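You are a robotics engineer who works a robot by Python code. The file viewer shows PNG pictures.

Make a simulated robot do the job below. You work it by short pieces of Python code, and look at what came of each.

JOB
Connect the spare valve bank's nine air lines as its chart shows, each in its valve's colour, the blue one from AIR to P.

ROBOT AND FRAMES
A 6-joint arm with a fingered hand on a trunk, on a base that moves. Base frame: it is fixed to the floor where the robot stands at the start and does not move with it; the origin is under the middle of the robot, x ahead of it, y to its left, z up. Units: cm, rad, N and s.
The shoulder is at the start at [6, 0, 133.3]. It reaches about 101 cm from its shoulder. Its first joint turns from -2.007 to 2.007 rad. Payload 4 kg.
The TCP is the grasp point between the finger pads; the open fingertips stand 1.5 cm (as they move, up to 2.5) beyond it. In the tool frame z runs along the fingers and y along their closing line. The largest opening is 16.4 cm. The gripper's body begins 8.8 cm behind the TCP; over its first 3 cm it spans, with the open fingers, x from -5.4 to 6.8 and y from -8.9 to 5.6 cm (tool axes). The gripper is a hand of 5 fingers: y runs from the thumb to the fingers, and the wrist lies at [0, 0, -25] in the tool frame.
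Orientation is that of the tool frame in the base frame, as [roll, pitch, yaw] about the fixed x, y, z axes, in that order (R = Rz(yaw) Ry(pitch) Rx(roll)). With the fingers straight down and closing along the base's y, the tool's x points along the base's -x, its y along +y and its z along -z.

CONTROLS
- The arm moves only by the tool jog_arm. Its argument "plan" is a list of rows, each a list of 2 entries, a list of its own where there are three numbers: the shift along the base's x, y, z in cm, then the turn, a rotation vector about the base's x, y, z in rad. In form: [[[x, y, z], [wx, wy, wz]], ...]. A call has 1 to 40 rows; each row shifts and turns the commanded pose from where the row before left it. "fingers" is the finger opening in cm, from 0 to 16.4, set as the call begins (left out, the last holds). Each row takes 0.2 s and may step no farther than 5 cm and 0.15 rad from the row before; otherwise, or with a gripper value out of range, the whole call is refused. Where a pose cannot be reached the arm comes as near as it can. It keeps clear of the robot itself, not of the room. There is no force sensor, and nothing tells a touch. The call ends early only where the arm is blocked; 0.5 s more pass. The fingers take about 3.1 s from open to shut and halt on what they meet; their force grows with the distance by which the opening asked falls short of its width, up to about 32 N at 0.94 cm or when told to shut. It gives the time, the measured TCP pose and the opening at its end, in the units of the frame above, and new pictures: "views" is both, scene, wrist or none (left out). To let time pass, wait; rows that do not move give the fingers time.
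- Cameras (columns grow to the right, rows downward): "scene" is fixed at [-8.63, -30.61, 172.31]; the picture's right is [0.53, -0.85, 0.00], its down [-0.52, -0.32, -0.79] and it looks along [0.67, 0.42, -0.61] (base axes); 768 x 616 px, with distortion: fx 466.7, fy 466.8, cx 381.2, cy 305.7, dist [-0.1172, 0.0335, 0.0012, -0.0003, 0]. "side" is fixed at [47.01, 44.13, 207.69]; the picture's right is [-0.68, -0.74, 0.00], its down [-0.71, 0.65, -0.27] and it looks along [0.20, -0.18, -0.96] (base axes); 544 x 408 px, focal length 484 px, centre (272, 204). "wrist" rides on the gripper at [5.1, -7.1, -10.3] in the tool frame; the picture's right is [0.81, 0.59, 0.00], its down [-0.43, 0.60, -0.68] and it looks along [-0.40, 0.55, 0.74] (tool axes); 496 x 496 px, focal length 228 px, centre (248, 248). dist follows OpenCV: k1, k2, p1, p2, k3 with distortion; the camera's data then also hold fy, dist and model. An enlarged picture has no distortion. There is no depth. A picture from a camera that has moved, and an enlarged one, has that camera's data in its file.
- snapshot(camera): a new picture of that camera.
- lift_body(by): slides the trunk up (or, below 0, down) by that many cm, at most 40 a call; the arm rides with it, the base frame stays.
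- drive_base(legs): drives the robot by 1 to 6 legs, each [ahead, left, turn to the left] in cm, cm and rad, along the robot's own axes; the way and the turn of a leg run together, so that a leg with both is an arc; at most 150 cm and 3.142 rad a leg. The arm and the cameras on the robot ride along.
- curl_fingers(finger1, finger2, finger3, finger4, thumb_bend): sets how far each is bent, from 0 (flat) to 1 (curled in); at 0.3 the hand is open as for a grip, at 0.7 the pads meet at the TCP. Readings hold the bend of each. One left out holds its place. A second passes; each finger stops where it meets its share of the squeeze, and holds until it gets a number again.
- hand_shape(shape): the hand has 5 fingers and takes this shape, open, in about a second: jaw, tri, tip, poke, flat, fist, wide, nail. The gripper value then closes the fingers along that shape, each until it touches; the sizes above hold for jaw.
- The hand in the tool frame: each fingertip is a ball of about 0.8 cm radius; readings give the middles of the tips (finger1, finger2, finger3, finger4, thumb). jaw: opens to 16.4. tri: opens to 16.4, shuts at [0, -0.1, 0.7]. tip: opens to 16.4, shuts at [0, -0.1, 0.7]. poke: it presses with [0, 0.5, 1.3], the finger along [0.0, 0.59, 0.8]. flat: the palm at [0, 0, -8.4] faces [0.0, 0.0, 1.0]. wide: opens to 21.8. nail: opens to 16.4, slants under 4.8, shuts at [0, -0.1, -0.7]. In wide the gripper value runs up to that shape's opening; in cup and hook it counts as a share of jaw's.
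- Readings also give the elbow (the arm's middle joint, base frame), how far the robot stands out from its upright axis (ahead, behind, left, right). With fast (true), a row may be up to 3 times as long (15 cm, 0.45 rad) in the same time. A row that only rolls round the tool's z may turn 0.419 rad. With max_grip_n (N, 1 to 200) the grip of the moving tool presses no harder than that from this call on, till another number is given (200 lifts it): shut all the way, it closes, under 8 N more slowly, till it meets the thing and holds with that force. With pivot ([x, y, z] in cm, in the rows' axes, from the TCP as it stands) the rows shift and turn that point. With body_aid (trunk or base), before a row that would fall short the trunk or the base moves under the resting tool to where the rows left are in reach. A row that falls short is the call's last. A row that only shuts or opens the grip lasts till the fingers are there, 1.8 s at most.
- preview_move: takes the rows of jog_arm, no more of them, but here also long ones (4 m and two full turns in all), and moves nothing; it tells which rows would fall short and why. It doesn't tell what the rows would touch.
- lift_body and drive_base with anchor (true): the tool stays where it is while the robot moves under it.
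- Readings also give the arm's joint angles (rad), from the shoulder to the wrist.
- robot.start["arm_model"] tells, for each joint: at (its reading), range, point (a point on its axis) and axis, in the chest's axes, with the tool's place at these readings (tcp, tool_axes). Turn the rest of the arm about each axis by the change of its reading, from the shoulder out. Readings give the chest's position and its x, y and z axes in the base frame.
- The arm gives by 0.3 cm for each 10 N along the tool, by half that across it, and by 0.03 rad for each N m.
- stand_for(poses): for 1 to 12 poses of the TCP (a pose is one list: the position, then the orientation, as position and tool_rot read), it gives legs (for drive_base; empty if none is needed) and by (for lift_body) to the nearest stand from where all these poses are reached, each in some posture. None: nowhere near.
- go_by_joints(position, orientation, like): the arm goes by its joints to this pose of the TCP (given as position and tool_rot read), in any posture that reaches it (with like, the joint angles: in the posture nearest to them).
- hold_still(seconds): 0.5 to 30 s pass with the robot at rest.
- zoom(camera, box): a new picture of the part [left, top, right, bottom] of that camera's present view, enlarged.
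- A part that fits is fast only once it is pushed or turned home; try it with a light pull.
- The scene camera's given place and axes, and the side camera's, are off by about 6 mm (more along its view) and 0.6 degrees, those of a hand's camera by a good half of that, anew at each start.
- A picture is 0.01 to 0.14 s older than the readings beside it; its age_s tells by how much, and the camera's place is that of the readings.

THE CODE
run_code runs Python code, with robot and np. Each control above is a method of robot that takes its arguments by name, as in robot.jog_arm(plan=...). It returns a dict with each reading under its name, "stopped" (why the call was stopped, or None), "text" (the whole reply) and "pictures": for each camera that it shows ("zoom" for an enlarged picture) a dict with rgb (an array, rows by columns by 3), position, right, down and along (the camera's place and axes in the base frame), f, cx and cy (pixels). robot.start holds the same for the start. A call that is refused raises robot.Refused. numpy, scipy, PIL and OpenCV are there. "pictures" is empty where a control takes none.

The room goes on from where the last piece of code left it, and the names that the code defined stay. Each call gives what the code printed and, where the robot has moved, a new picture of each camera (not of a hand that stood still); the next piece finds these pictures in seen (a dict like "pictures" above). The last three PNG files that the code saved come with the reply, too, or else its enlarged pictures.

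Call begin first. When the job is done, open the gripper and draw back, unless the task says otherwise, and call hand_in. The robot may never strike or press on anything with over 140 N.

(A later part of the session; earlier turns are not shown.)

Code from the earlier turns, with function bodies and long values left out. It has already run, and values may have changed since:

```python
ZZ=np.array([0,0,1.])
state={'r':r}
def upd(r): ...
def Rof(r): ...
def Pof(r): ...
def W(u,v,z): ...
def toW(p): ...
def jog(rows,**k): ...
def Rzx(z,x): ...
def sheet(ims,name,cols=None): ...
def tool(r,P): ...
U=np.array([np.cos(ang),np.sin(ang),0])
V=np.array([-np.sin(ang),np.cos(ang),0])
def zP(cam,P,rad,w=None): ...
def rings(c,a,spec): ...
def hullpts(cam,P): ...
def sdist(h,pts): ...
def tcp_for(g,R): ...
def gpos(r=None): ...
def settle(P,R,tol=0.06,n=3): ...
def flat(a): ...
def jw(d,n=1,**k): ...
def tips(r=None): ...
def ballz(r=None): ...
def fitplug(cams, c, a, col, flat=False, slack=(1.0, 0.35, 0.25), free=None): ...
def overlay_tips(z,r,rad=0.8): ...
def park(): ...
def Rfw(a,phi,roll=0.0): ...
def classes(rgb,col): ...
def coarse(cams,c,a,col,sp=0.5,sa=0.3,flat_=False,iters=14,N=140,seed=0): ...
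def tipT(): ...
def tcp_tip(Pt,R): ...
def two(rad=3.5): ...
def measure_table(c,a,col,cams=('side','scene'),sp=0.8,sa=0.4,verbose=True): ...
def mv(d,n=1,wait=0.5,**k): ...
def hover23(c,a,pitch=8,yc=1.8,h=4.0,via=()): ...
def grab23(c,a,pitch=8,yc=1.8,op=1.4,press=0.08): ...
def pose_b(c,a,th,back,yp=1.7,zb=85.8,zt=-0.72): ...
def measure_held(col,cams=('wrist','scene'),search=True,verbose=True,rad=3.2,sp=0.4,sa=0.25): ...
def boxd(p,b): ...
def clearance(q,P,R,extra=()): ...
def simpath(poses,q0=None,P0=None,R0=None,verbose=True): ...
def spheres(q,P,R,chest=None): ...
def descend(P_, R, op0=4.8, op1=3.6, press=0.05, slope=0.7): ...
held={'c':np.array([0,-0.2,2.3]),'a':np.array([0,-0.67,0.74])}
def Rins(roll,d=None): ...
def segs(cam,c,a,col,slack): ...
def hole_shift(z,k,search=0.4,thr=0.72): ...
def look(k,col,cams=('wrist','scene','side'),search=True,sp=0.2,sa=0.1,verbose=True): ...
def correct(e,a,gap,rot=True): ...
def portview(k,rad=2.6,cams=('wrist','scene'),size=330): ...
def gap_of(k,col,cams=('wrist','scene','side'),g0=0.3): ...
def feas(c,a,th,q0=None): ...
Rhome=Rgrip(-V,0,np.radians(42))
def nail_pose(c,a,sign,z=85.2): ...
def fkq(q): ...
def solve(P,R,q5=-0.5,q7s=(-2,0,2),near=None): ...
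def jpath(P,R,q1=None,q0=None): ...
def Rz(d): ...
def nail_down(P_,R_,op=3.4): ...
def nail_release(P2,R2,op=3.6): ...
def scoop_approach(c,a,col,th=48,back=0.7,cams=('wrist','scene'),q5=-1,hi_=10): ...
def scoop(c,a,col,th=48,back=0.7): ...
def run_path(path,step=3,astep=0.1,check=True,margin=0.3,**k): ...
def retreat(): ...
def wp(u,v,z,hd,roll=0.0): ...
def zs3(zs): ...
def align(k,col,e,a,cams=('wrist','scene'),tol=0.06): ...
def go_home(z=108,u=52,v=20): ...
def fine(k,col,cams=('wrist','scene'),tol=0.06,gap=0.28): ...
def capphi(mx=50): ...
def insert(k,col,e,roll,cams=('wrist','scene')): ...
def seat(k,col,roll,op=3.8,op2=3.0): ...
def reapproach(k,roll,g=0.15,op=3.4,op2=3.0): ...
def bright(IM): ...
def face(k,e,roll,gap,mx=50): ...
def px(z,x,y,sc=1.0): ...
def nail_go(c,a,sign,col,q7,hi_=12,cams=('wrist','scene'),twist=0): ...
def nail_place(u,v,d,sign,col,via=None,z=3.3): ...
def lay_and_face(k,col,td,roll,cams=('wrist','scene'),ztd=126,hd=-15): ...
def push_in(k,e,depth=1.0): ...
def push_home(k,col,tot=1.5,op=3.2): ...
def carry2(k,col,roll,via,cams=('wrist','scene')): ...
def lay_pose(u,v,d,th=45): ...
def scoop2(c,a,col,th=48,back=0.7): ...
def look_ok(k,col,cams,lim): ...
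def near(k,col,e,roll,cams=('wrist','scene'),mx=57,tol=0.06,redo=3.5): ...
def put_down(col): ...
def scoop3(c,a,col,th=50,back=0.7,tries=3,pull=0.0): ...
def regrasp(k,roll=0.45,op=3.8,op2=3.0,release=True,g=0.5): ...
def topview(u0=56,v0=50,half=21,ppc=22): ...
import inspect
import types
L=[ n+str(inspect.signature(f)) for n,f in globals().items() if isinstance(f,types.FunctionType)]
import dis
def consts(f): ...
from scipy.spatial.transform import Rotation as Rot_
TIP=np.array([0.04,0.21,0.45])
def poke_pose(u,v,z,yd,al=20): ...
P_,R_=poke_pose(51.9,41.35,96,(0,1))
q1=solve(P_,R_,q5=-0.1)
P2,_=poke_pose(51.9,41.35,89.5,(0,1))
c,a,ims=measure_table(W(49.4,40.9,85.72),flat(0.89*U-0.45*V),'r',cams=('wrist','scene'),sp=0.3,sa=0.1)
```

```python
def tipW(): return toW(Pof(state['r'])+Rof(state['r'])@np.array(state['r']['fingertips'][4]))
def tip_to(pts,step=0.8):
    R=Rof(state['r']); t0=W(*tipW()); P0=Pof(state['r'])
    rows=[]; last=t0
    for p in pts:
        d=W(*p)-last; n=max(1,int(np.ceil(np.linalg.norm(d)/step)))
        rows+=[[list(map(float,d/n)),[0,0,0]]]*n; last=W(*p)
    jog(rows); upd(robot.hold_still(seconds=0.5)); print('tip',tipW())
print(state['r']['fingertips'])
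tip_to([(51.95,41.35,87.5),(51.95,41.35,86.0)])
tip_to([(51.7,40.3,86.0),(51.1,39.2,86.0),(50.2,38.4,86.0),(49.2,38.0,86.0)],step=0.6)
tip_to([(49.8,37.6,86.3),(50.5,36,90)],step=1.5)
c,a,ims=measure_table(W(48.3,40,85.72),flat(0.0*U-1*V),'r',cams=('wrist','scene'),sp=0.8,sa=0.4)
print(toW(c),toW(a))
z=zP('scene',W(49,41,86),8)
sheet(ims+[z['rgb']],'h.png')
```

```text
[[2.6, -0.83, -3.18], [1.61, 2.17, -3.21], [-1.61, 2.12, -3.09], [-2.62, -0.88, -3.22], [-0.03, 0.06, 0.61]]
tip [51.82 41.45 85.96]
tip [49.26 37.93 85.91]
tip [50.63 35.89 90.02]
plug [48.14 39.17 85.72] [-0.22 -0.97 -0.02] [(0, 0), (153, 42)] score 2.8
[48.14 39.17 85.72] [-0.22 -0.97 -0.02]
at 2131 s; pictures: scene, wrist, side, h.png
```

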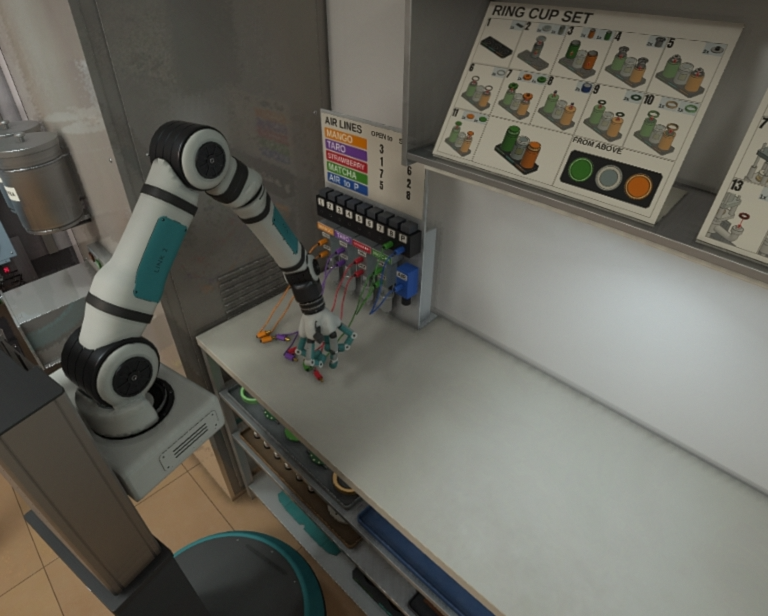

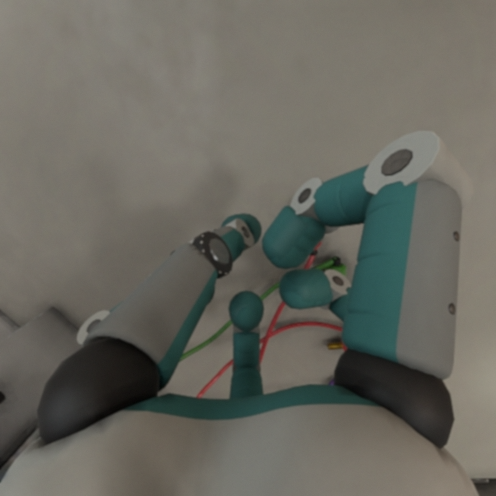

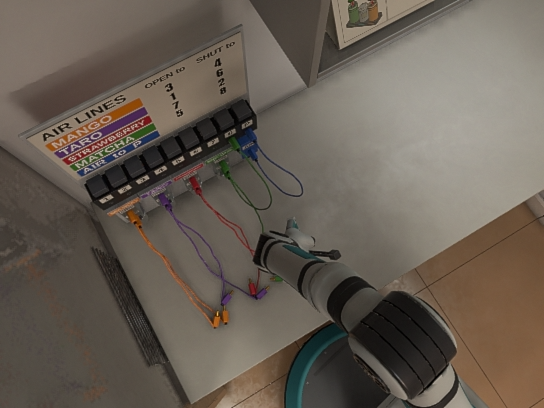

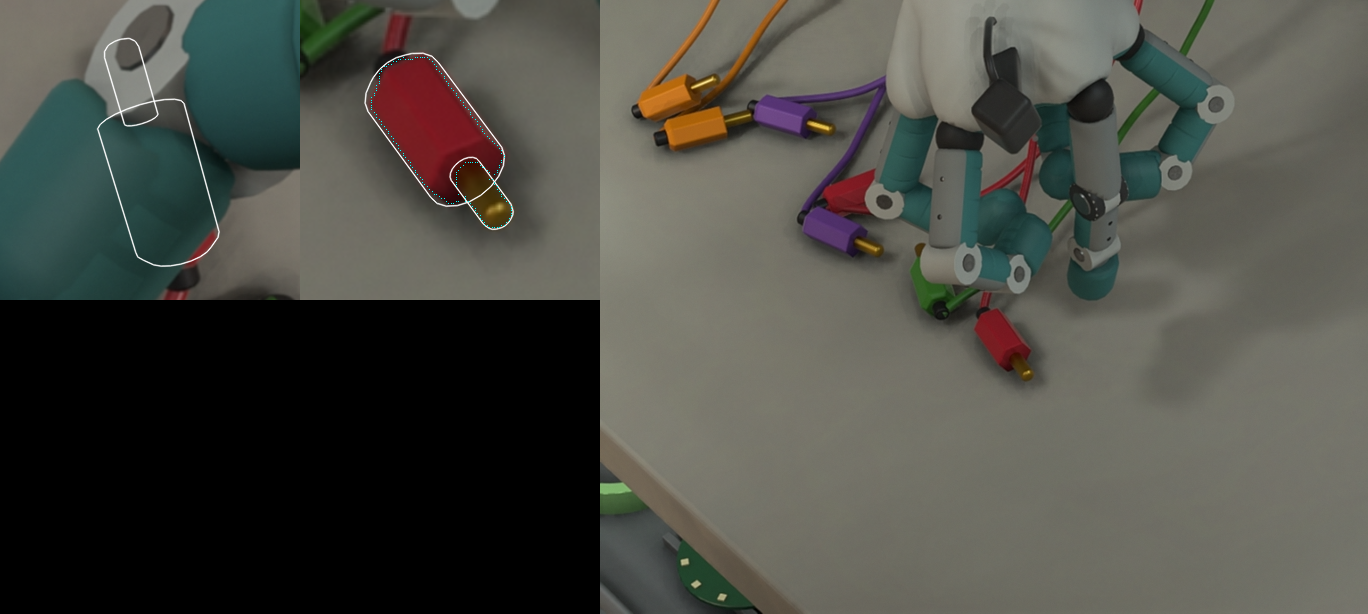

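```python
mv(np.array([0,0,7.0]),3)
P_,R_=nail_pose(c,a,-1)
print(solve(P_+12*ZZ,R_,q5=-0.1,near=0.3))
c,a,ims=nail_go(c,a,-1,'r',0.3)
print(toW(c),toW(a),state['r']['joint angles'])
sheet(ims,'h.png')
```

```text
[ 0.12  0.37  0.    2.15 -0.    0.62  0.32]
plug [48.18 39.07 85.72] [-0.25 -0.97  0.01] [(303, 0), (108, 0)] score 2.0
[48.18 39.07 85.72] [-0.25 -0.97  0.01] [0.12, 0.545, 0.0, 2.135, -0.005, 0.463, 0.319]
at 2145 s; pictures: scene, wrist, side, h.png
```

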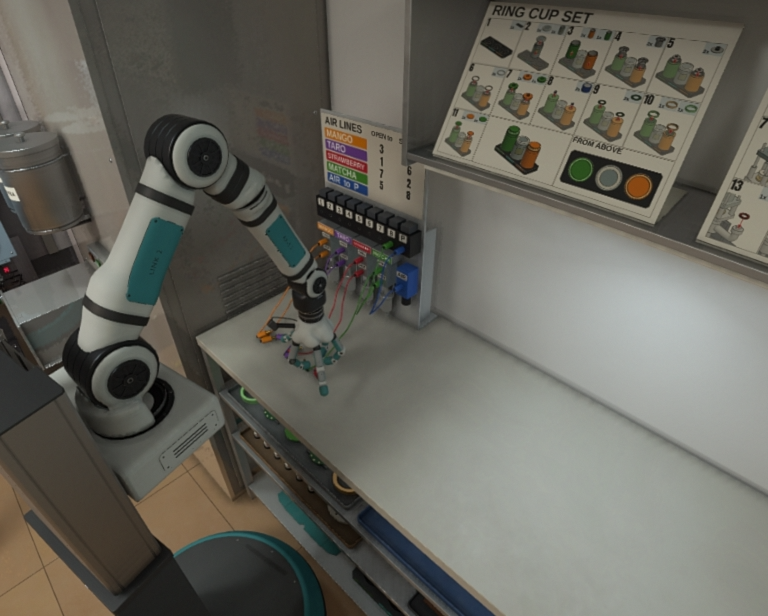

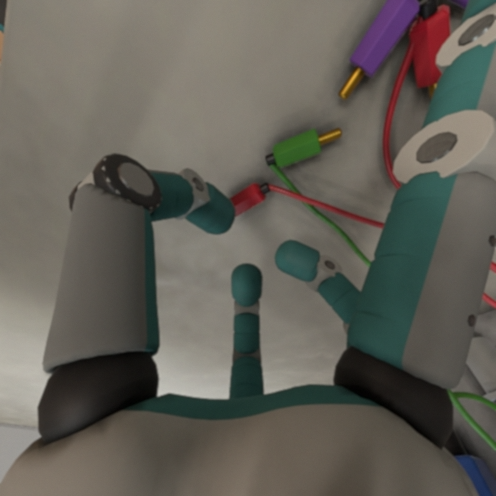

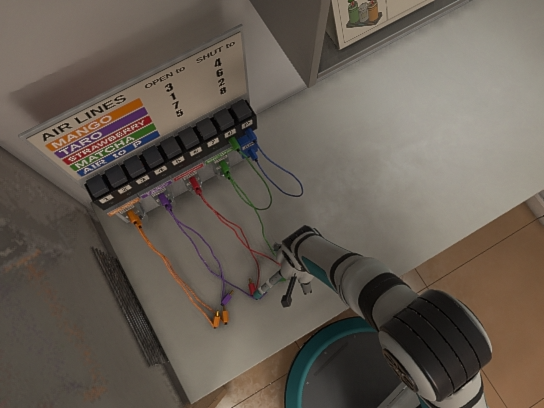

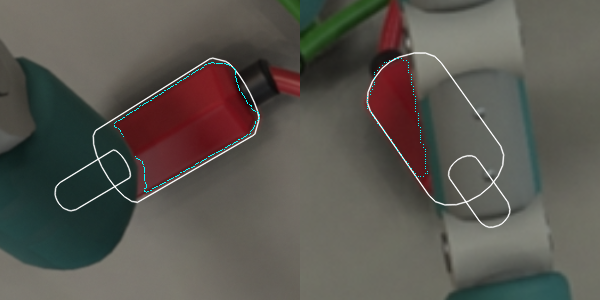

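```python
print(state['r']['fingertips'])
def landing(P_,R_):
    return [np.round(toW(P_+R_@np.array(t)),1) for t in state['r']['fingertips']]
a2=Rz(13)@a
P_,R_=nail_pose(c,a2,-1)
print(toW(a2),landing(P_,R_))
nail_down(P_,R_,op=3.2)
z=zP('scene',W(49,41,87),8); z2=zP('wrist',c+3*ZZ,4)
sheet([z['rgb'],z2['rgb']],'h.png')
```

```text
[[11.32, -3.67, -1.11], [1.47, 1.94, -0.68], [-1.45, 1.99, -0.8], [-11.01, -3.51, -0.84], [0.03, -2.54, -0.72]]
[-0.03 -1.    0.01] [array([44.9, 50.5, 86.3]), array([50.3, 40.5, 85.9]), array([50.2, 37.6, 86. ]), array([44.5, 28.2, 86. ]), array([45.7, 39.2, 85.9])]
down [0.04 0.06 0.  ] [1.13 0.97 0.89 1.27 0.91]
w 1.47 [0.12, 0.72, 0.73, 0.12, 0.61]
w 1.47
Traceback (most recent call last):
  File "code19", line 20, in zP
    return fix(cam,zoomP(cam,c,P,rad))
                   ~~~~~^^^^^^^^^^^^^
  File "code15", line 11, in zoomP
    u_,v_=proj(c,P); dep=(np.array(P)-c['position'])@c['along']
          ~~~~^^^^^
  File "code3", line 13, in proj
    q=cam_R(c)@(np.array(P,float)-c['position']); x,y=q[0]/q[2],q[1]/q[2]
      ~~~~~^^^
  File "code3", line 5, in cam_R
    def cam_R(c): return np.array([c['right'],c['down'],c['along']],float)
                                   ~^^^^^^^^^
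TypeError: 'NoneType' object is not subscriptable
at 2154 s; pictures: scene, wrist, side, 3455_zoom.png
```

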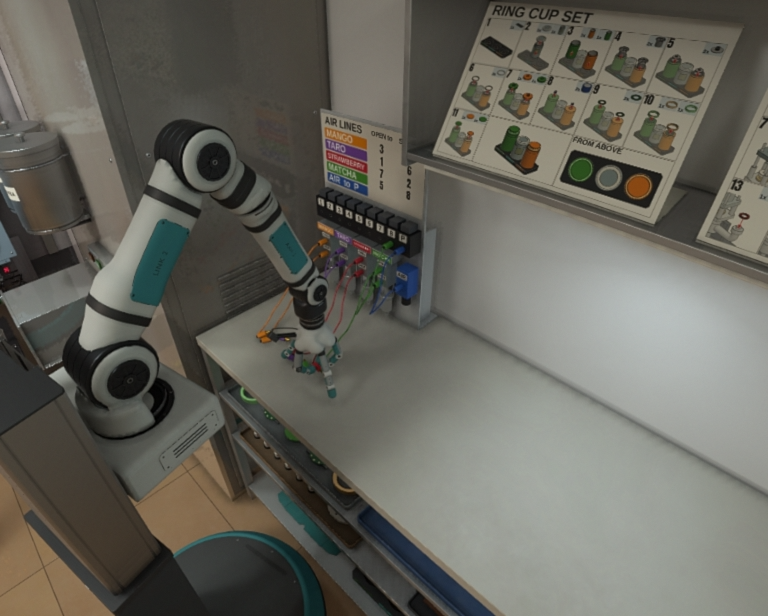

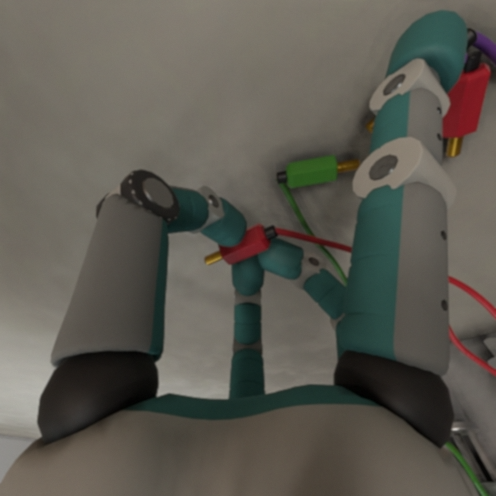

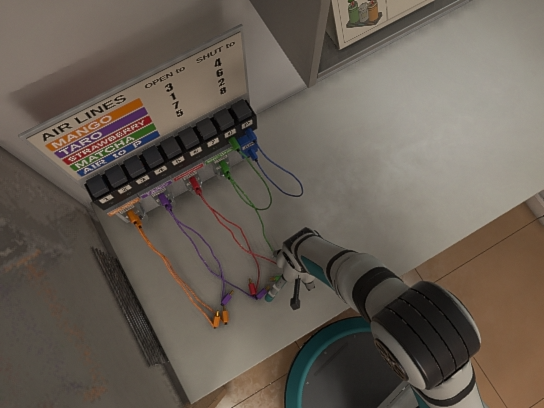

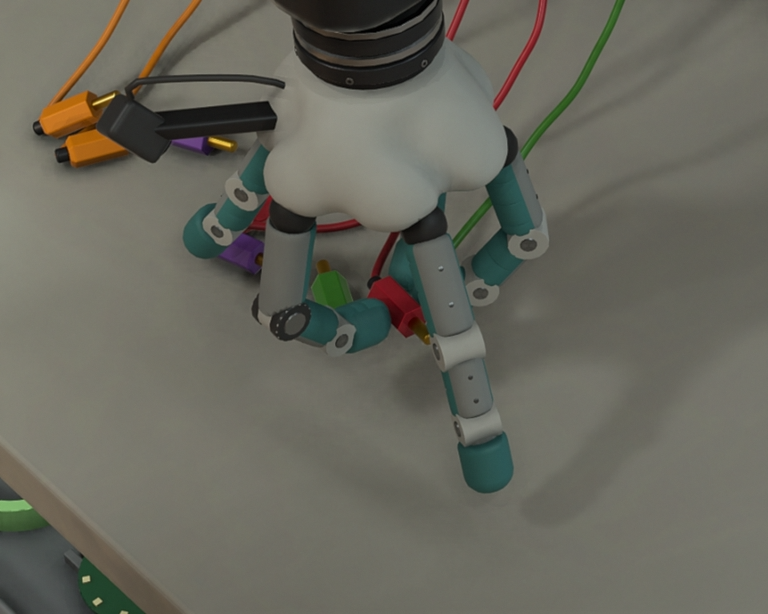

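```python
def mini(f,n=60):
    out=[]
    for i in list(dis.get_instructions(f))[:n]:
        if i.opname.startswith('LOAD') or i.opname.startswith('STORE'): out.append(('=' if i.opname.startswith('STORE') else '')+str(i.argrepr))
        elif i.opname.startswith('CALL'): out.append('()')
        elif i.opname=='BINARY_OP': out.append(i.argrepr)
    print(f.__name__,' '.join(out))
mini(nail_place,200); mini(zP); mini(scoop3,500); mini(descend,300); mini(pose_b,200); mini(scoop2,400)
```

```text
nail_place nail_pose + NULL W + NULL u, v 0 () d, sign () =P2, R2 run_path + NULL via P2, z ZZ * + R2 + 1.2 0.08 -1 ('step', 'astep', 'margin') () =r print + NULL 'w' r 'gripper_width' () nail_release + NULL P2, R2 () =r run_path + NULL Pof + NULL r () 6 ZZ * + R2 () =r upd + NULL robot hand_shape + NULL|self 'jaw' ('shape',) () () =r mv + NULL (0, 0, 0) 1 4.8 8 ('fingers', 'max_grip_n') () =r measure_table + NULL W + NULL u, v 0 () d, col ('scene',) 0.8 0.4 ('cams', 'sp', 'sa') ()
zP SC SD w ('scene', 'side', 'wrist') cam =c fix + NULL cam zoomP + NULL cam, c P, rad () ()
scoop3 range + NULL tries () =i flat + NULL a () =a pose_b + NULL c, a th, back 85.9 0.7 ('zb', 'zt') () =P_, Rb descend + NULL P_, Rb np sin + NULL|self np radians + NULL|self th () () 0.05 0.06 i * - ('slope', 'press') () mv + NULL -0.3 pull * a * 0.4 0.05 i * - ZZ * - 2 2.0 8 ('fingers', 'max_grip_n') () =r, r 'gripper_width' =w1 mv + NULL -0.7 pull * a * 0.2 ZZ * - 1 0.0 ('fingers',) () =r print + NULL 'w' w1, r 'gripper_width' r 'bend' () r 'gripper_width' 0.8 mv + NULL (0, 0, 0.3) 1 r 'gripper_width' 1.0 + ('fingers',) () =r mv + NULL (0, 0, 0.9) 2 4.8 ('fingers',) () =r mv + NULL (0, 0, 3.5) 3 () =r measure_table + NULL c, a col ('wrist', 'scene') 0.7 0.3 ('cams', 'sp', 'sa') () =c, a =ims RuntimeError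 + NULL 'deep grip each time' () mv + NULL 3 ZZ * 0.7 pull * a * - 6 () =r print + NULL 'w' r 'gripper_width' r 'bend' r 'fingertips' () np array + NULL|self (0, 0.6, 2.3) () held 'c' = np array + NULL|self (0, -0.6, 0.8) () held 'a' = measure_held + NULL col ()
descend goto + NULL P_ 2.5 ZZ * + R 1.5 op0 ('step', 'fingers') () =r settle + NULL P_ 2.5 ZZ * + R 1 ('n',) () =r <code object <lambda> at 0x7fbc10d63e50, file "code54", line 19> =y max + NULL 0 y op0 () 1.7 - slope * () =h0 max + NULL 0 y op1 () 1.7 - slope * () =h1 Pof + NULL r () P_ - =e mv + NULL e 0 e 1 h0 0.35 + e 2 - 3 () =r Pof + NULL r () P_ - =e mv + NULL e 0 0.7 * e 1 0.7 * h1 0.3 + e 2 - 2 op1 ('fingers',) () =r Pof + NULL r () P_ - =e mv + NULL 0 0 h1, e 2 - press - 2 () =r print + NULL 'down' toW + NULL Pof + NULL r () P_ - () ballz + NULL () () r
pose_b flat + NULL a () =a Rgrip + NULL a 0 np radians + NULL|self 90 th - () () =R np r_ c, back a * - None 2 zb R np array + NULL|self 0 yp, zt () @ - R
scoop2 flat + NULL a () =a pose_b + NULL c, a th, back 85.9 0.7 ('zb', 'zt') () =P_, Rb descend + NULL P_, Rb np sin + NULL|self np radians + NULL|self th () () ('slope',) () mv + NULL -0.3 a * 0.2 ZZ * - 1 2.8 8 ('fingers', 'max_grip_n') () =r, r 'gripper_width' =o mv + NULL -0.35 a * 0.2 ZZ * - 1 2.0 ('fingers',) () =r, o append + NULL|self r 'gripper_width' () mv + NULL -0.55 a * 0.2 ZZ * - 2 0.0 ('fingers',) () =r print + NULL 'w' o, r 'gripper_width' r 'bend' () mv + NULL 3 ZZ * 1.0 a * - 6 () =r print + NULL 'w' r 'gripper_width' r 'bend' r 'fingertips' () np array + NULL|self 0 0.5 r 'gripper_width' 0.5 2.3 1.6 () held 'c' = np array + NULL|self (0, -0.6, 0.8) () held 'a' = measure_held + NULL col ()
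at 2154 s; pictures: none, as the robot has not moved
```

```python
def D(u,v): return flat(u*U+v*V)
d=D(-0.12,-0.99)
c,a,ims=nail_place(54,33.5,d,-1,'r',via=[nail_pose(W(51,36,0),D(-0.05,-1),-1,z=90)])
print(toW(c),toW(a))
c,a,ims=scoop_approach(c,a,'r',th=50,hi_=8,q5=-1)
print(toW(c),toW(a),state['r']['joint angles'])
z=zP('scene',c+2*V,9)
sheet(ims+[z['rgb']],'h.png')
```

```text
w 1.47
plug [54.   33.76 85.72] [-0.09 -0.99 -0.07] [(146, 40)] score 4.7
[54.   33.76 85.72] [-0.09 -0.99 -0.07]
plug [54.04 33.74 85.71] [-0.1  -0.99 -0.04] [(276, 112), (148, 40)] score 8.4
[54.04 33.74 85.71] [-0.1  -0.99 -0.04] [-0.122, 0.873, 0.0, 1.733, -0.857, 1.166, -0.532]
at 2172 s; pictures: scene, wrist, side, h.png
```

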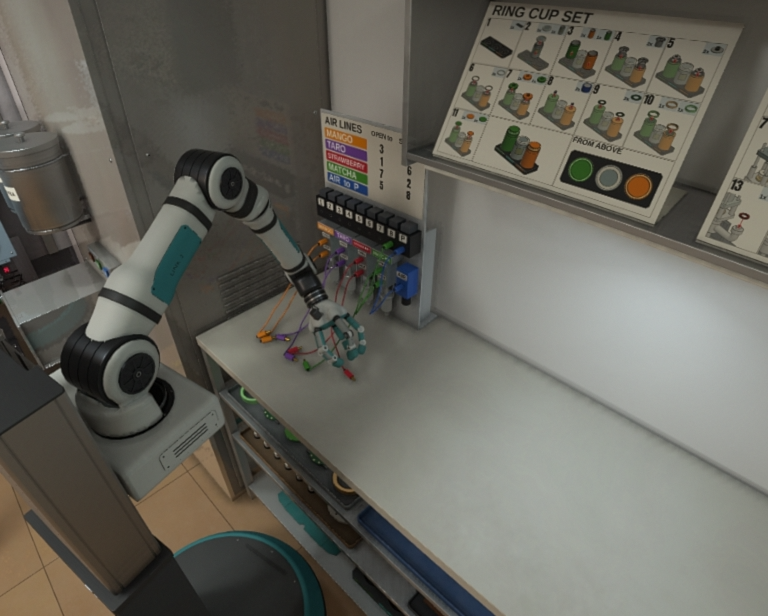

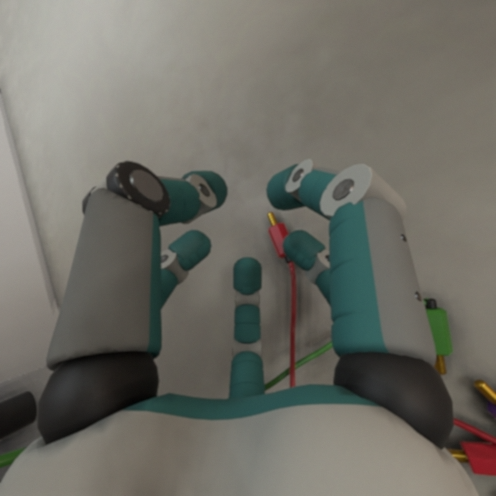

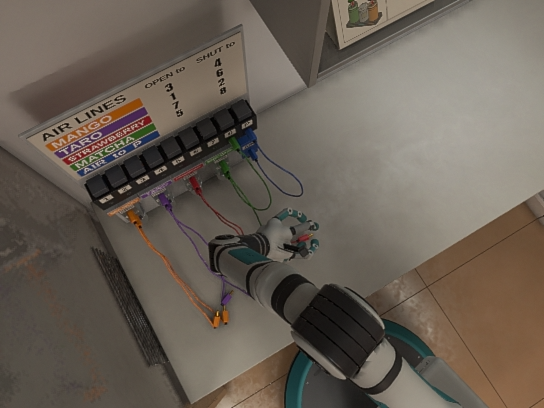

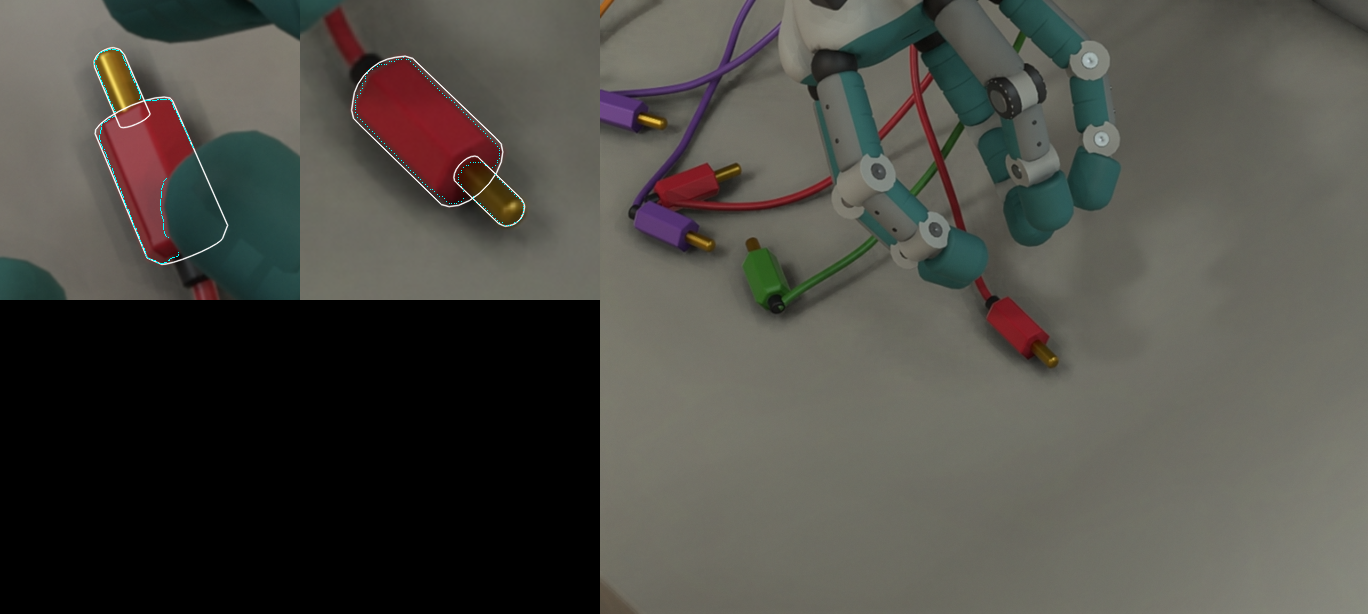

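```python
out=scoop2(c,a,'r',th=50)
print(type(out),len(out) if out is not None else None, held)
ims=out[-1] if isinstance(out,tuple) else out
z=zP('scene',Pof(state['r']),6)
sheet(list(ims)+[z['rgb']],'h.png')
```

```text
down [ 0.04 -0.08  0.16] [3.02 0.92 0.9  3.02 4.38]
w [2.82, 2.37] 1.96 [0.71, 0.68, 0.68, 0.71, 0.66]
w 1.9 [0.71, 0.68, 0.68, 0.71, 0.66] [[0.79, -0.33, 0.2], [1.11, 0.89, 0.52], [-1.19, 0.91, 0.57], [-0.78, -0.23, 0.24], [0.04, -1.26, 0.4]]
held c [-0.15  0.84  1.55] phi 42.9 yaw -1.4 [(40, 50), (117, 32)] score 2.9 | tip W [54.17 32.43 88.61] [-0.08 -1.    0.05]
<class 'tuple'> 4 {'c': array([-0.15,  0.84,  1.55]), 'a': array([-0.02, -0.68,  0.73])}
at 2188 s; pictures: scene, wrist, side
```

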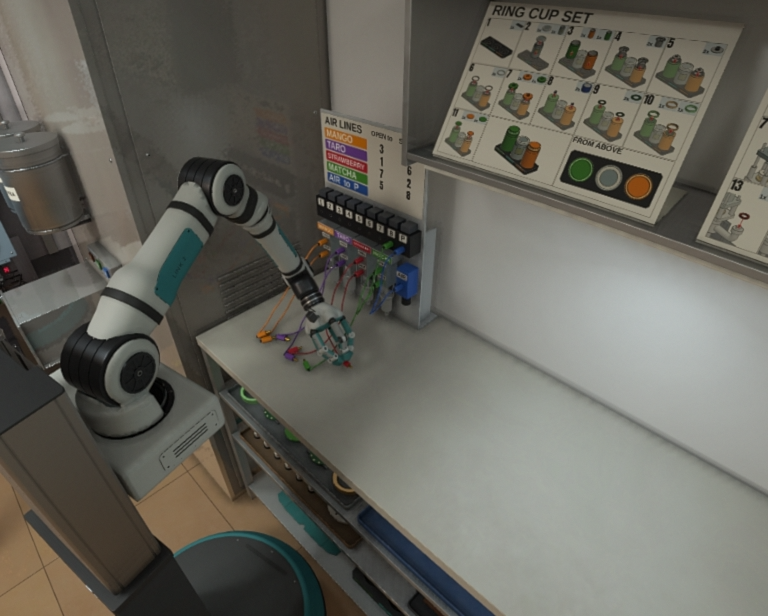

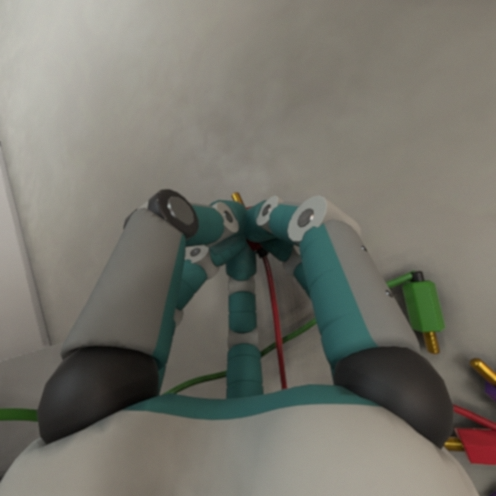

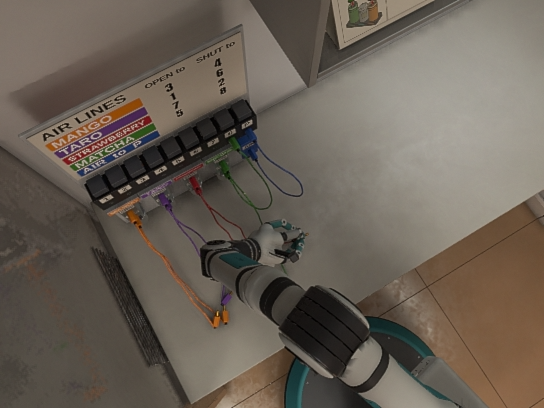

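```python
mini(put_down,300)
out=put_down('r')
c,a,ims=out
print(toW(c),toW(a))
z=zP('scene',c+2*V,8)
sheet(list(ims)+[z['rgb']],'h.png')
```

```text
put_down state 'r' =r Pof + NULL r () Rof + NULL r () held 'c' @ + =c flat + NULL Rof + NULL r () held 'a' @ () =a mv + NULL 0 0 min + NULL ballz + NULL () () 1.3 - 4 () =r mv + NULL (0, 0, 0.3) 1 r 'gripper_width' 0.9 + 8 ('fingers', 'max_grip_n') () =r mv + NULL (0, 0, 0.9) 2 4.8 ('fingers',) () =r mv + NULL (0, 0, 3.5) 3 () =r 36 state 'pinh' = 0.45 state 'pins' = measure_table + NULL c, a col ('wrist', 'scene') 0.7 0.3 ('cams', 'sp', 'sa') ()
plug [54.11 35.8  85.71] [-0.09 -1.   -0.01] [(270, 110), (147, 44)] score 8.8
[54.11 35.8  85.71] [-0.09 -1.   -0.01]
at 2196 s; pictures: scene, wrist, side, h.png
```

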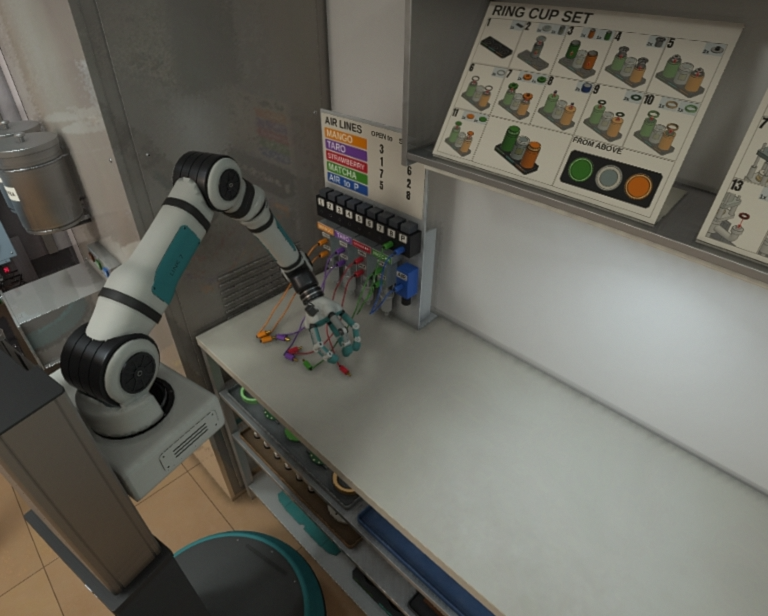

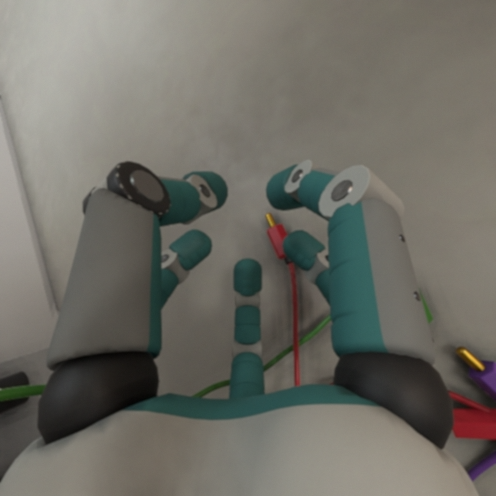

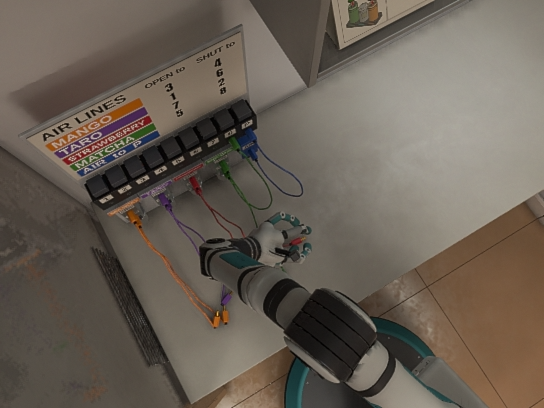

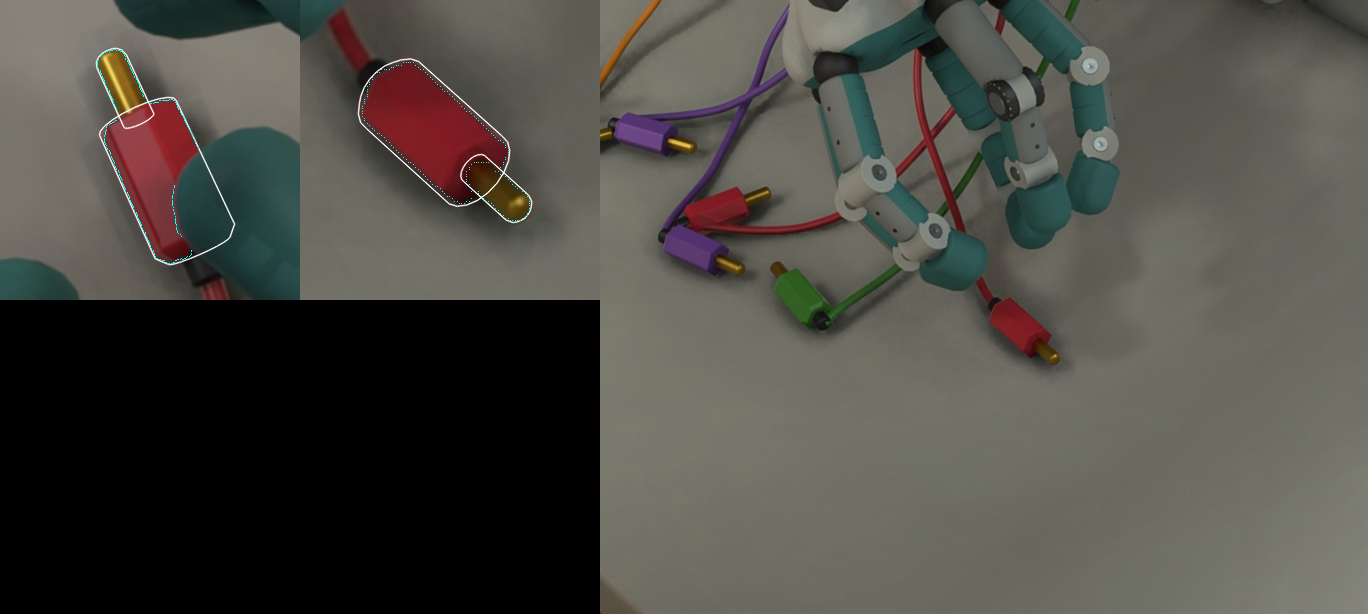

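```python
out=scoop3(c,a,'r',50,back=0.85,pull=0)
print([type(o) for o in out])
z=zP('scene',Pof(state['r']),6)
sheet(list(out[2])+[z['rgb']],'h.png')
```

```text
down [0.13 0.12 0.23] [2.99 0.83 0.92 3.04 4.34]
w 1.91 0.0 [0.65, 0.66, 0.66, 0.64, 0.7]
w 0.0 [0.67, 0.66, 0.68, 0.65, 0.7] [[0.6, 0.02, 0.96], [0.69, 1.11, 0.86], [-0.18, 0.57, 1.03], [-0.91, -0.08, 1.09], [0.04, -0.76, 0.89]]
held c [1.   2.22 4.69] phi 39.6 yaw 16.3 [(114, 43), (156, 42)] score 4.0 | tip W [52.01 31.68 85.63] [-0.37 -0.93 -0.01]
[<class 'numpy.ndarray'>, <class 'numpy.ndarray'>, <class 'list'>, <class 'list'>]
at 2210 s; pictures: scene, wrist, side, h.png
```

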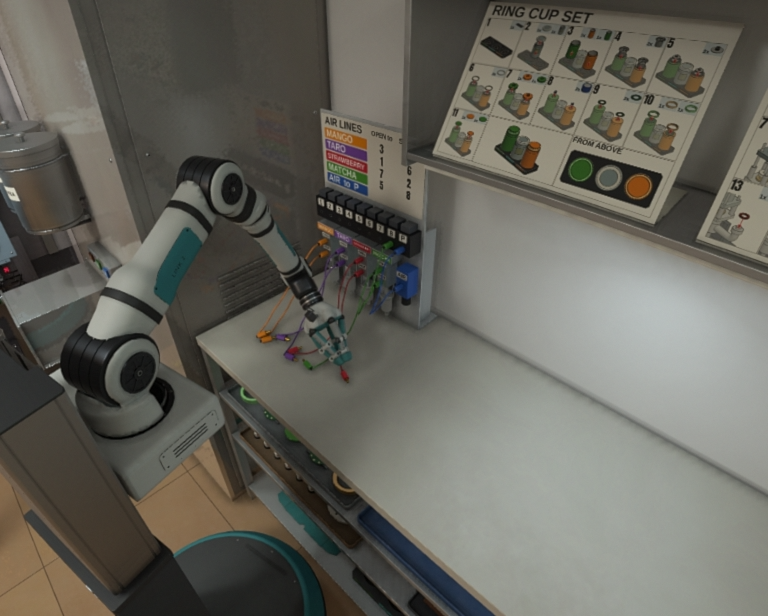

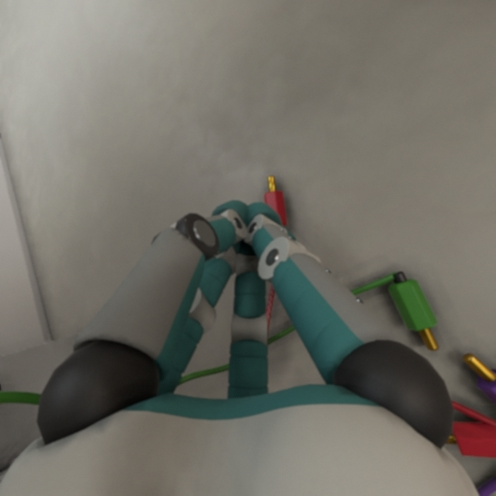

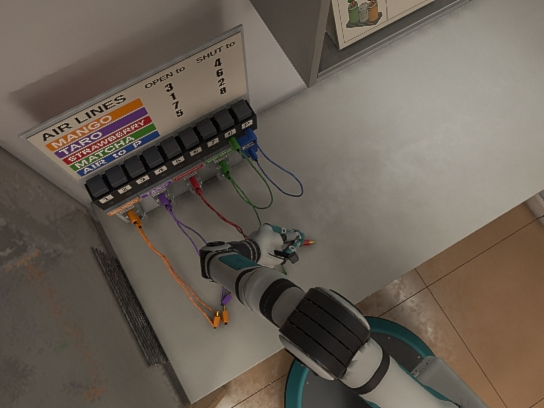

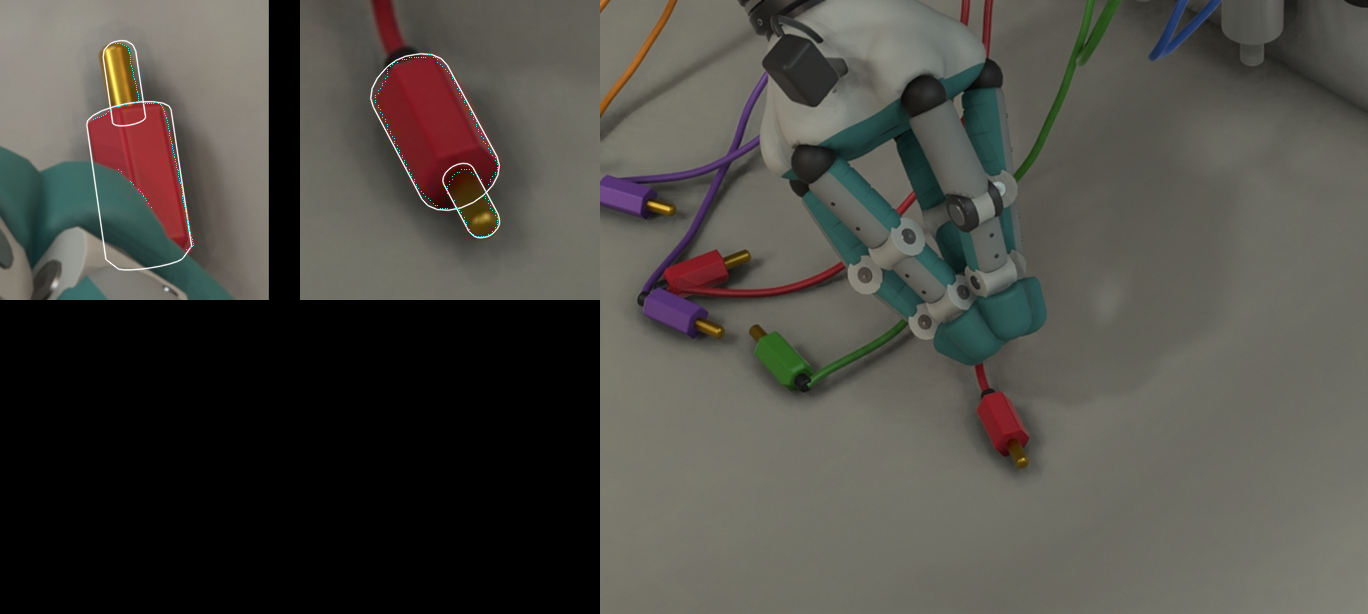

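```python
def reopen_measure(col,c,a):
    mv((0,0,1.5),2,fingers=4.8); upd(robot.hold_still(seconds=1.0))
    state['pinh']=36; state['pins']=0.45
    c,a,ims=measure_table(c,a,col,cams=('wrist','scene'),sp=0.6,sa=0.3)
    P_,Rb=pose_b(c,flat(a),50,0.7,zb=85.9,zt=0.7)
    run_path([(P_+4.5*ZZ,Rb)],step=2,margin=-2); settle(P_+4.5*ZZ,Rb,n=1)
    return measure_table(c,a,col,cams=('wrist','scene'),sp=0.3,sa=0.1)
c,a,ims=reopen_measure('r',W(52.95,34.05,85.72),D(-0.37,-0.93))
out=scoop3(c,a,'r',50,back=0.65,pull=0)
z=zP('scene',Pof(state['r']),6)
sheet(list(out[2])+[z['rgb']],'h.png')
```

```text
plug [53.03 34.17 85.71] [-0.38 -0.92 -0.01] [(275, 0), (158, 44)] score 6.4
plug [52.97 34.2  85.73] [-0.38 -0.92 -0.01] [(201, 112), (173, 45)] score 7.6
down [-0.02  0.18  0.3 ] [3.16 0.92 0.96 3.15 4.52]
w 1.96 0.0 [0.67, 0.64, 0.66, 0.67, 0.7]
w 0.0 [0.66, 0.65, 0.65, 0.66, 0.7] [[0.86, -0.58, 1.0], [0.8, 0.5, 1.09], [-0.99, 0.65, 1.14], [-0.87, -0.42, 1.1], [0.0, -0.89, 0.94]]
held c [-0.09  0.58  2.25] phi 39.0 yaw -3.9 [(0, 56), (127, 40)] score 3.5 | tip W [51.68 30.36 88.44] [-0.31 -0.95 -0.01]
at 2228 s; pictures: scene, wrist, side, h.png
```

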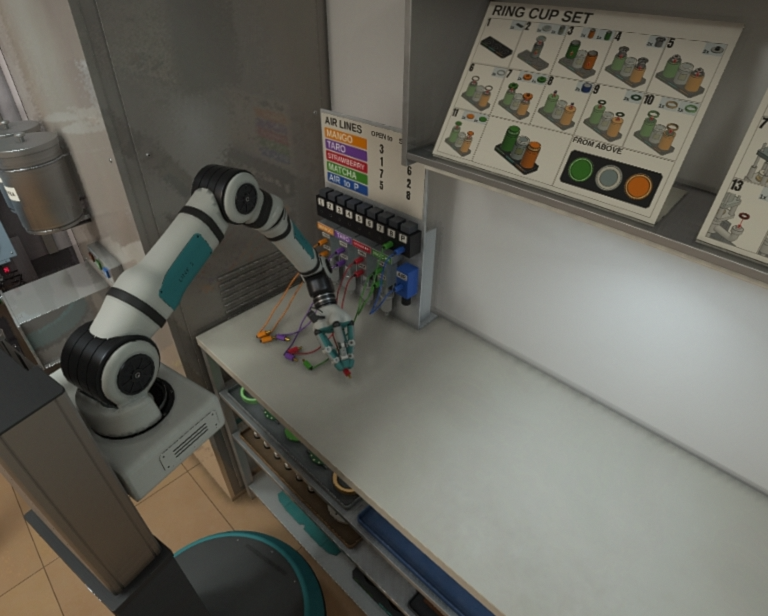

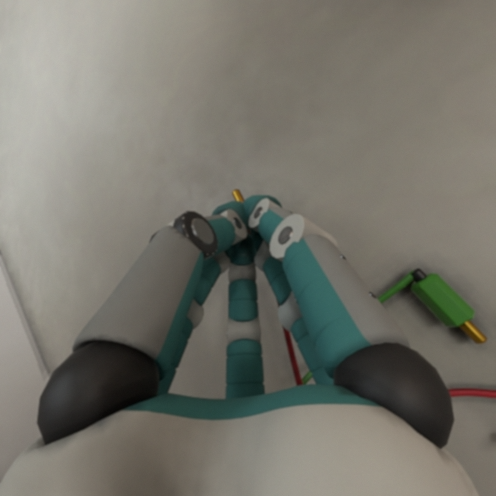

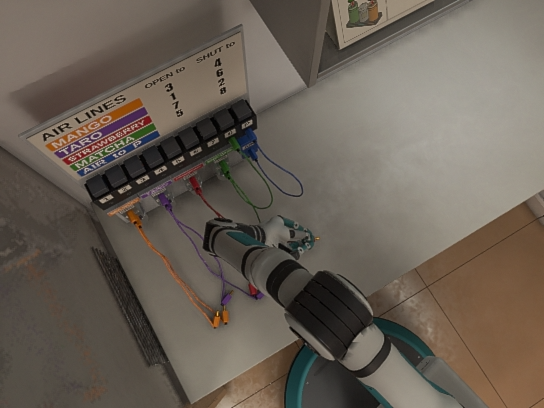

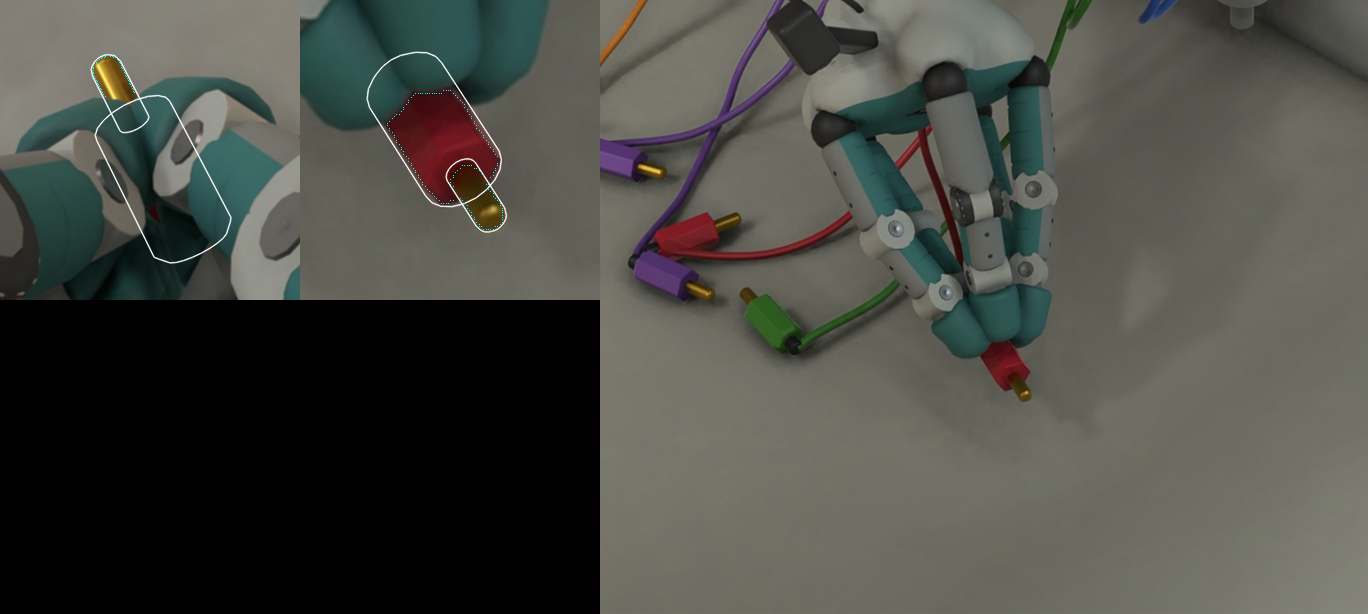

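```python
state['occ']='bg'
e,a,ims,zs=carry2('7','r',0.45,[wp(53,34,98,-95),wp(57.5,38,108,-60,0.2),wp(63,43,114,-25,0.4)])
print(e,a,held)
sheet(bright(ims),'h.png')
```

```text
q [-0.2   0.76  0.    1.69 -0.74  1.35 -0.59] worst 0.00 maxstep 0.05 min|q6| 1.32 clear 5.7 tip2-table
  q [-0.31  0.5   0.    1.86 -0.95  1.27 -1.07] worst 0.00 maxstep 0.06 min|q6| 1.27 clear 5.7 tip2-table
  q [-0.35  0.32  0.    1.99 -1.22  1.05 -1.49] worst 0.00 maxstep 0.06 min|q6| 1.05 clear 5.7 tip2-table
  q [-0.22  0.25  0.    2.12 -1.63  0.67 -1.52] worst 0.00 maxstep 0.08 min|q6| 0.67 clear 5.7 tip2-table
  q [-0.17  0.36  0.    1.98 -1.61  0.64 -1.58] worst 0.00 maxstep 0.08 min|q6| 0.64 clear 5.7 tip2-table
tip-hole [-3.28 -0.04  0.15] dir deg v -2.9 z 5.3 [(0, 37), (108, 38)] sc 0.0 wr0.09 sc0.00  offs 0.02 | c_t [-0.33  0.49  2.4 ]
tip-hole [-3.29 -0.04  0.15] dir deg v -2.9 z 4.9 [(0, 36), (108, 37)] sc 0.0 wr0.10 sc0.01  offs 0.02 | c_t [-0.33  0.48  2.38]
[-3.29 -0.04  0.15] [ 0.96 -0.26  0.08] {'c': array([-0.33,  0.48,  2.38]), 'a': array([ 0.01, -0.68,  0.74])}
at 2241 s; pictures: scene, wrist, side, h.png
```

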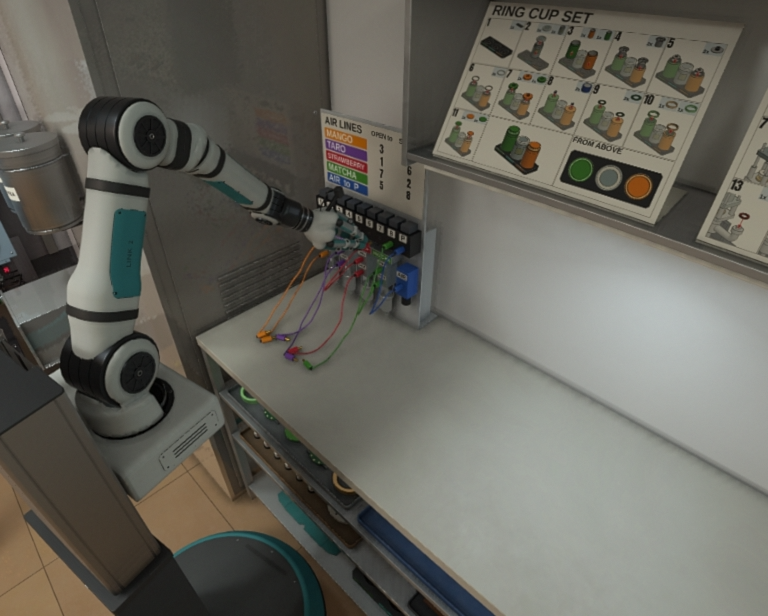

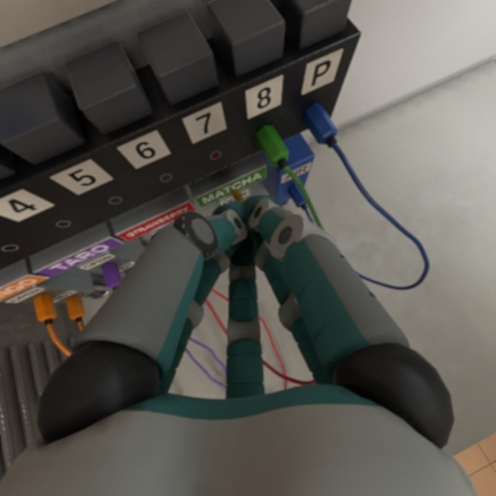

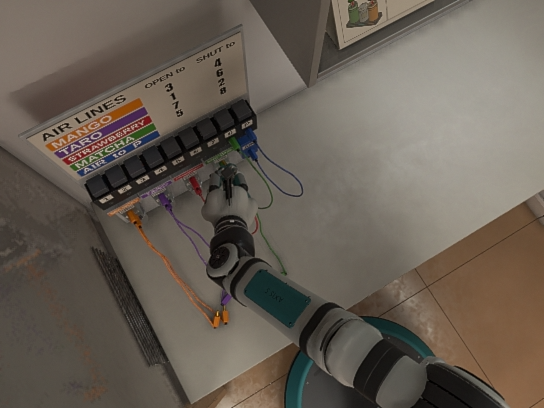

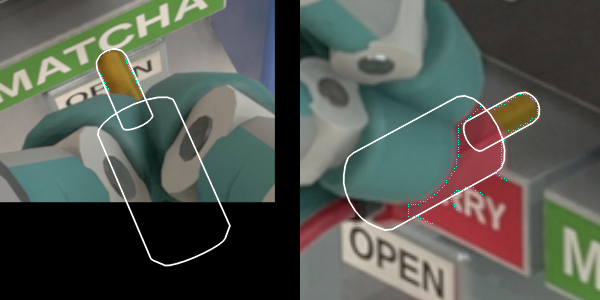

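```python
e,a,IM=near('7','r',e,0.45,mx=57)
print(e,toW(a),held)
sheet(bright(IM),'h.png',4)
```

```text
tip-hole [-1.04 -0.01  0.12] dir deg v 1.9 z -0.2 [(0, 54), (74, 34)] sc 0.0 wr0.02 sc0.00  offs 0.01 | c_t [-0.17  0.54  2.43]
tip-hole [-0.24  0.06 -0.16] dir deg v 1.9 z -0.6 [(0, 62), (81, 28)] sc 0.0 wr0.09 sc0.00  offs 0.01 | c_t [-0.12  0.57  2.34]
tip-hole [-0.34  0.07  0.08] dir deg v 2.2 z -0.7 [(0, 59), (77, 30)] sc 0.0 wr0.11 sc0.01  offs 0.03 | c_t [-0.29  0.46  2.42]
tip-hole [ 0.01 -0.11 -0.11] dir deg v 2.2 z -0.9 [(0, 50), (81, 11)] sc 0.0 wr0.10  offs 0.09 | c_t [-0.11  0.58  2.57]
tip-hole [-0.44  0.04  0.12] dir deg v 2.3 z -0.8 [(0, 64), (76, 27)] sc 0.0 wr0.03 sc0.01  offs 0.02 | c_t [-0.19  0.49  2.48]
tip-hole [ 0.01 -0.03 -0.23] dir deg v 2.2 z -1.0 [(0, 51), (81, 11)] sc 0.0 wr0.07 sc0.01  offs 0.10 | c_t [-0.2   0.64  2.71]
pitch 42.3 cam [ 68.89  45.52 129.21] [-0.117, 0.393, 0.0, 1.866, -1.41, 0.539, -1.866]
[ 0.01 -0.03 -0.23] [ 1.    0.04 -0.02] {'c': array([-0.2 ,  0.64,  2.71]), 'a': array([-0.03, -0.67,  0.74])}
at 2248 s; pictures: scene, wrist, side, h.png
```

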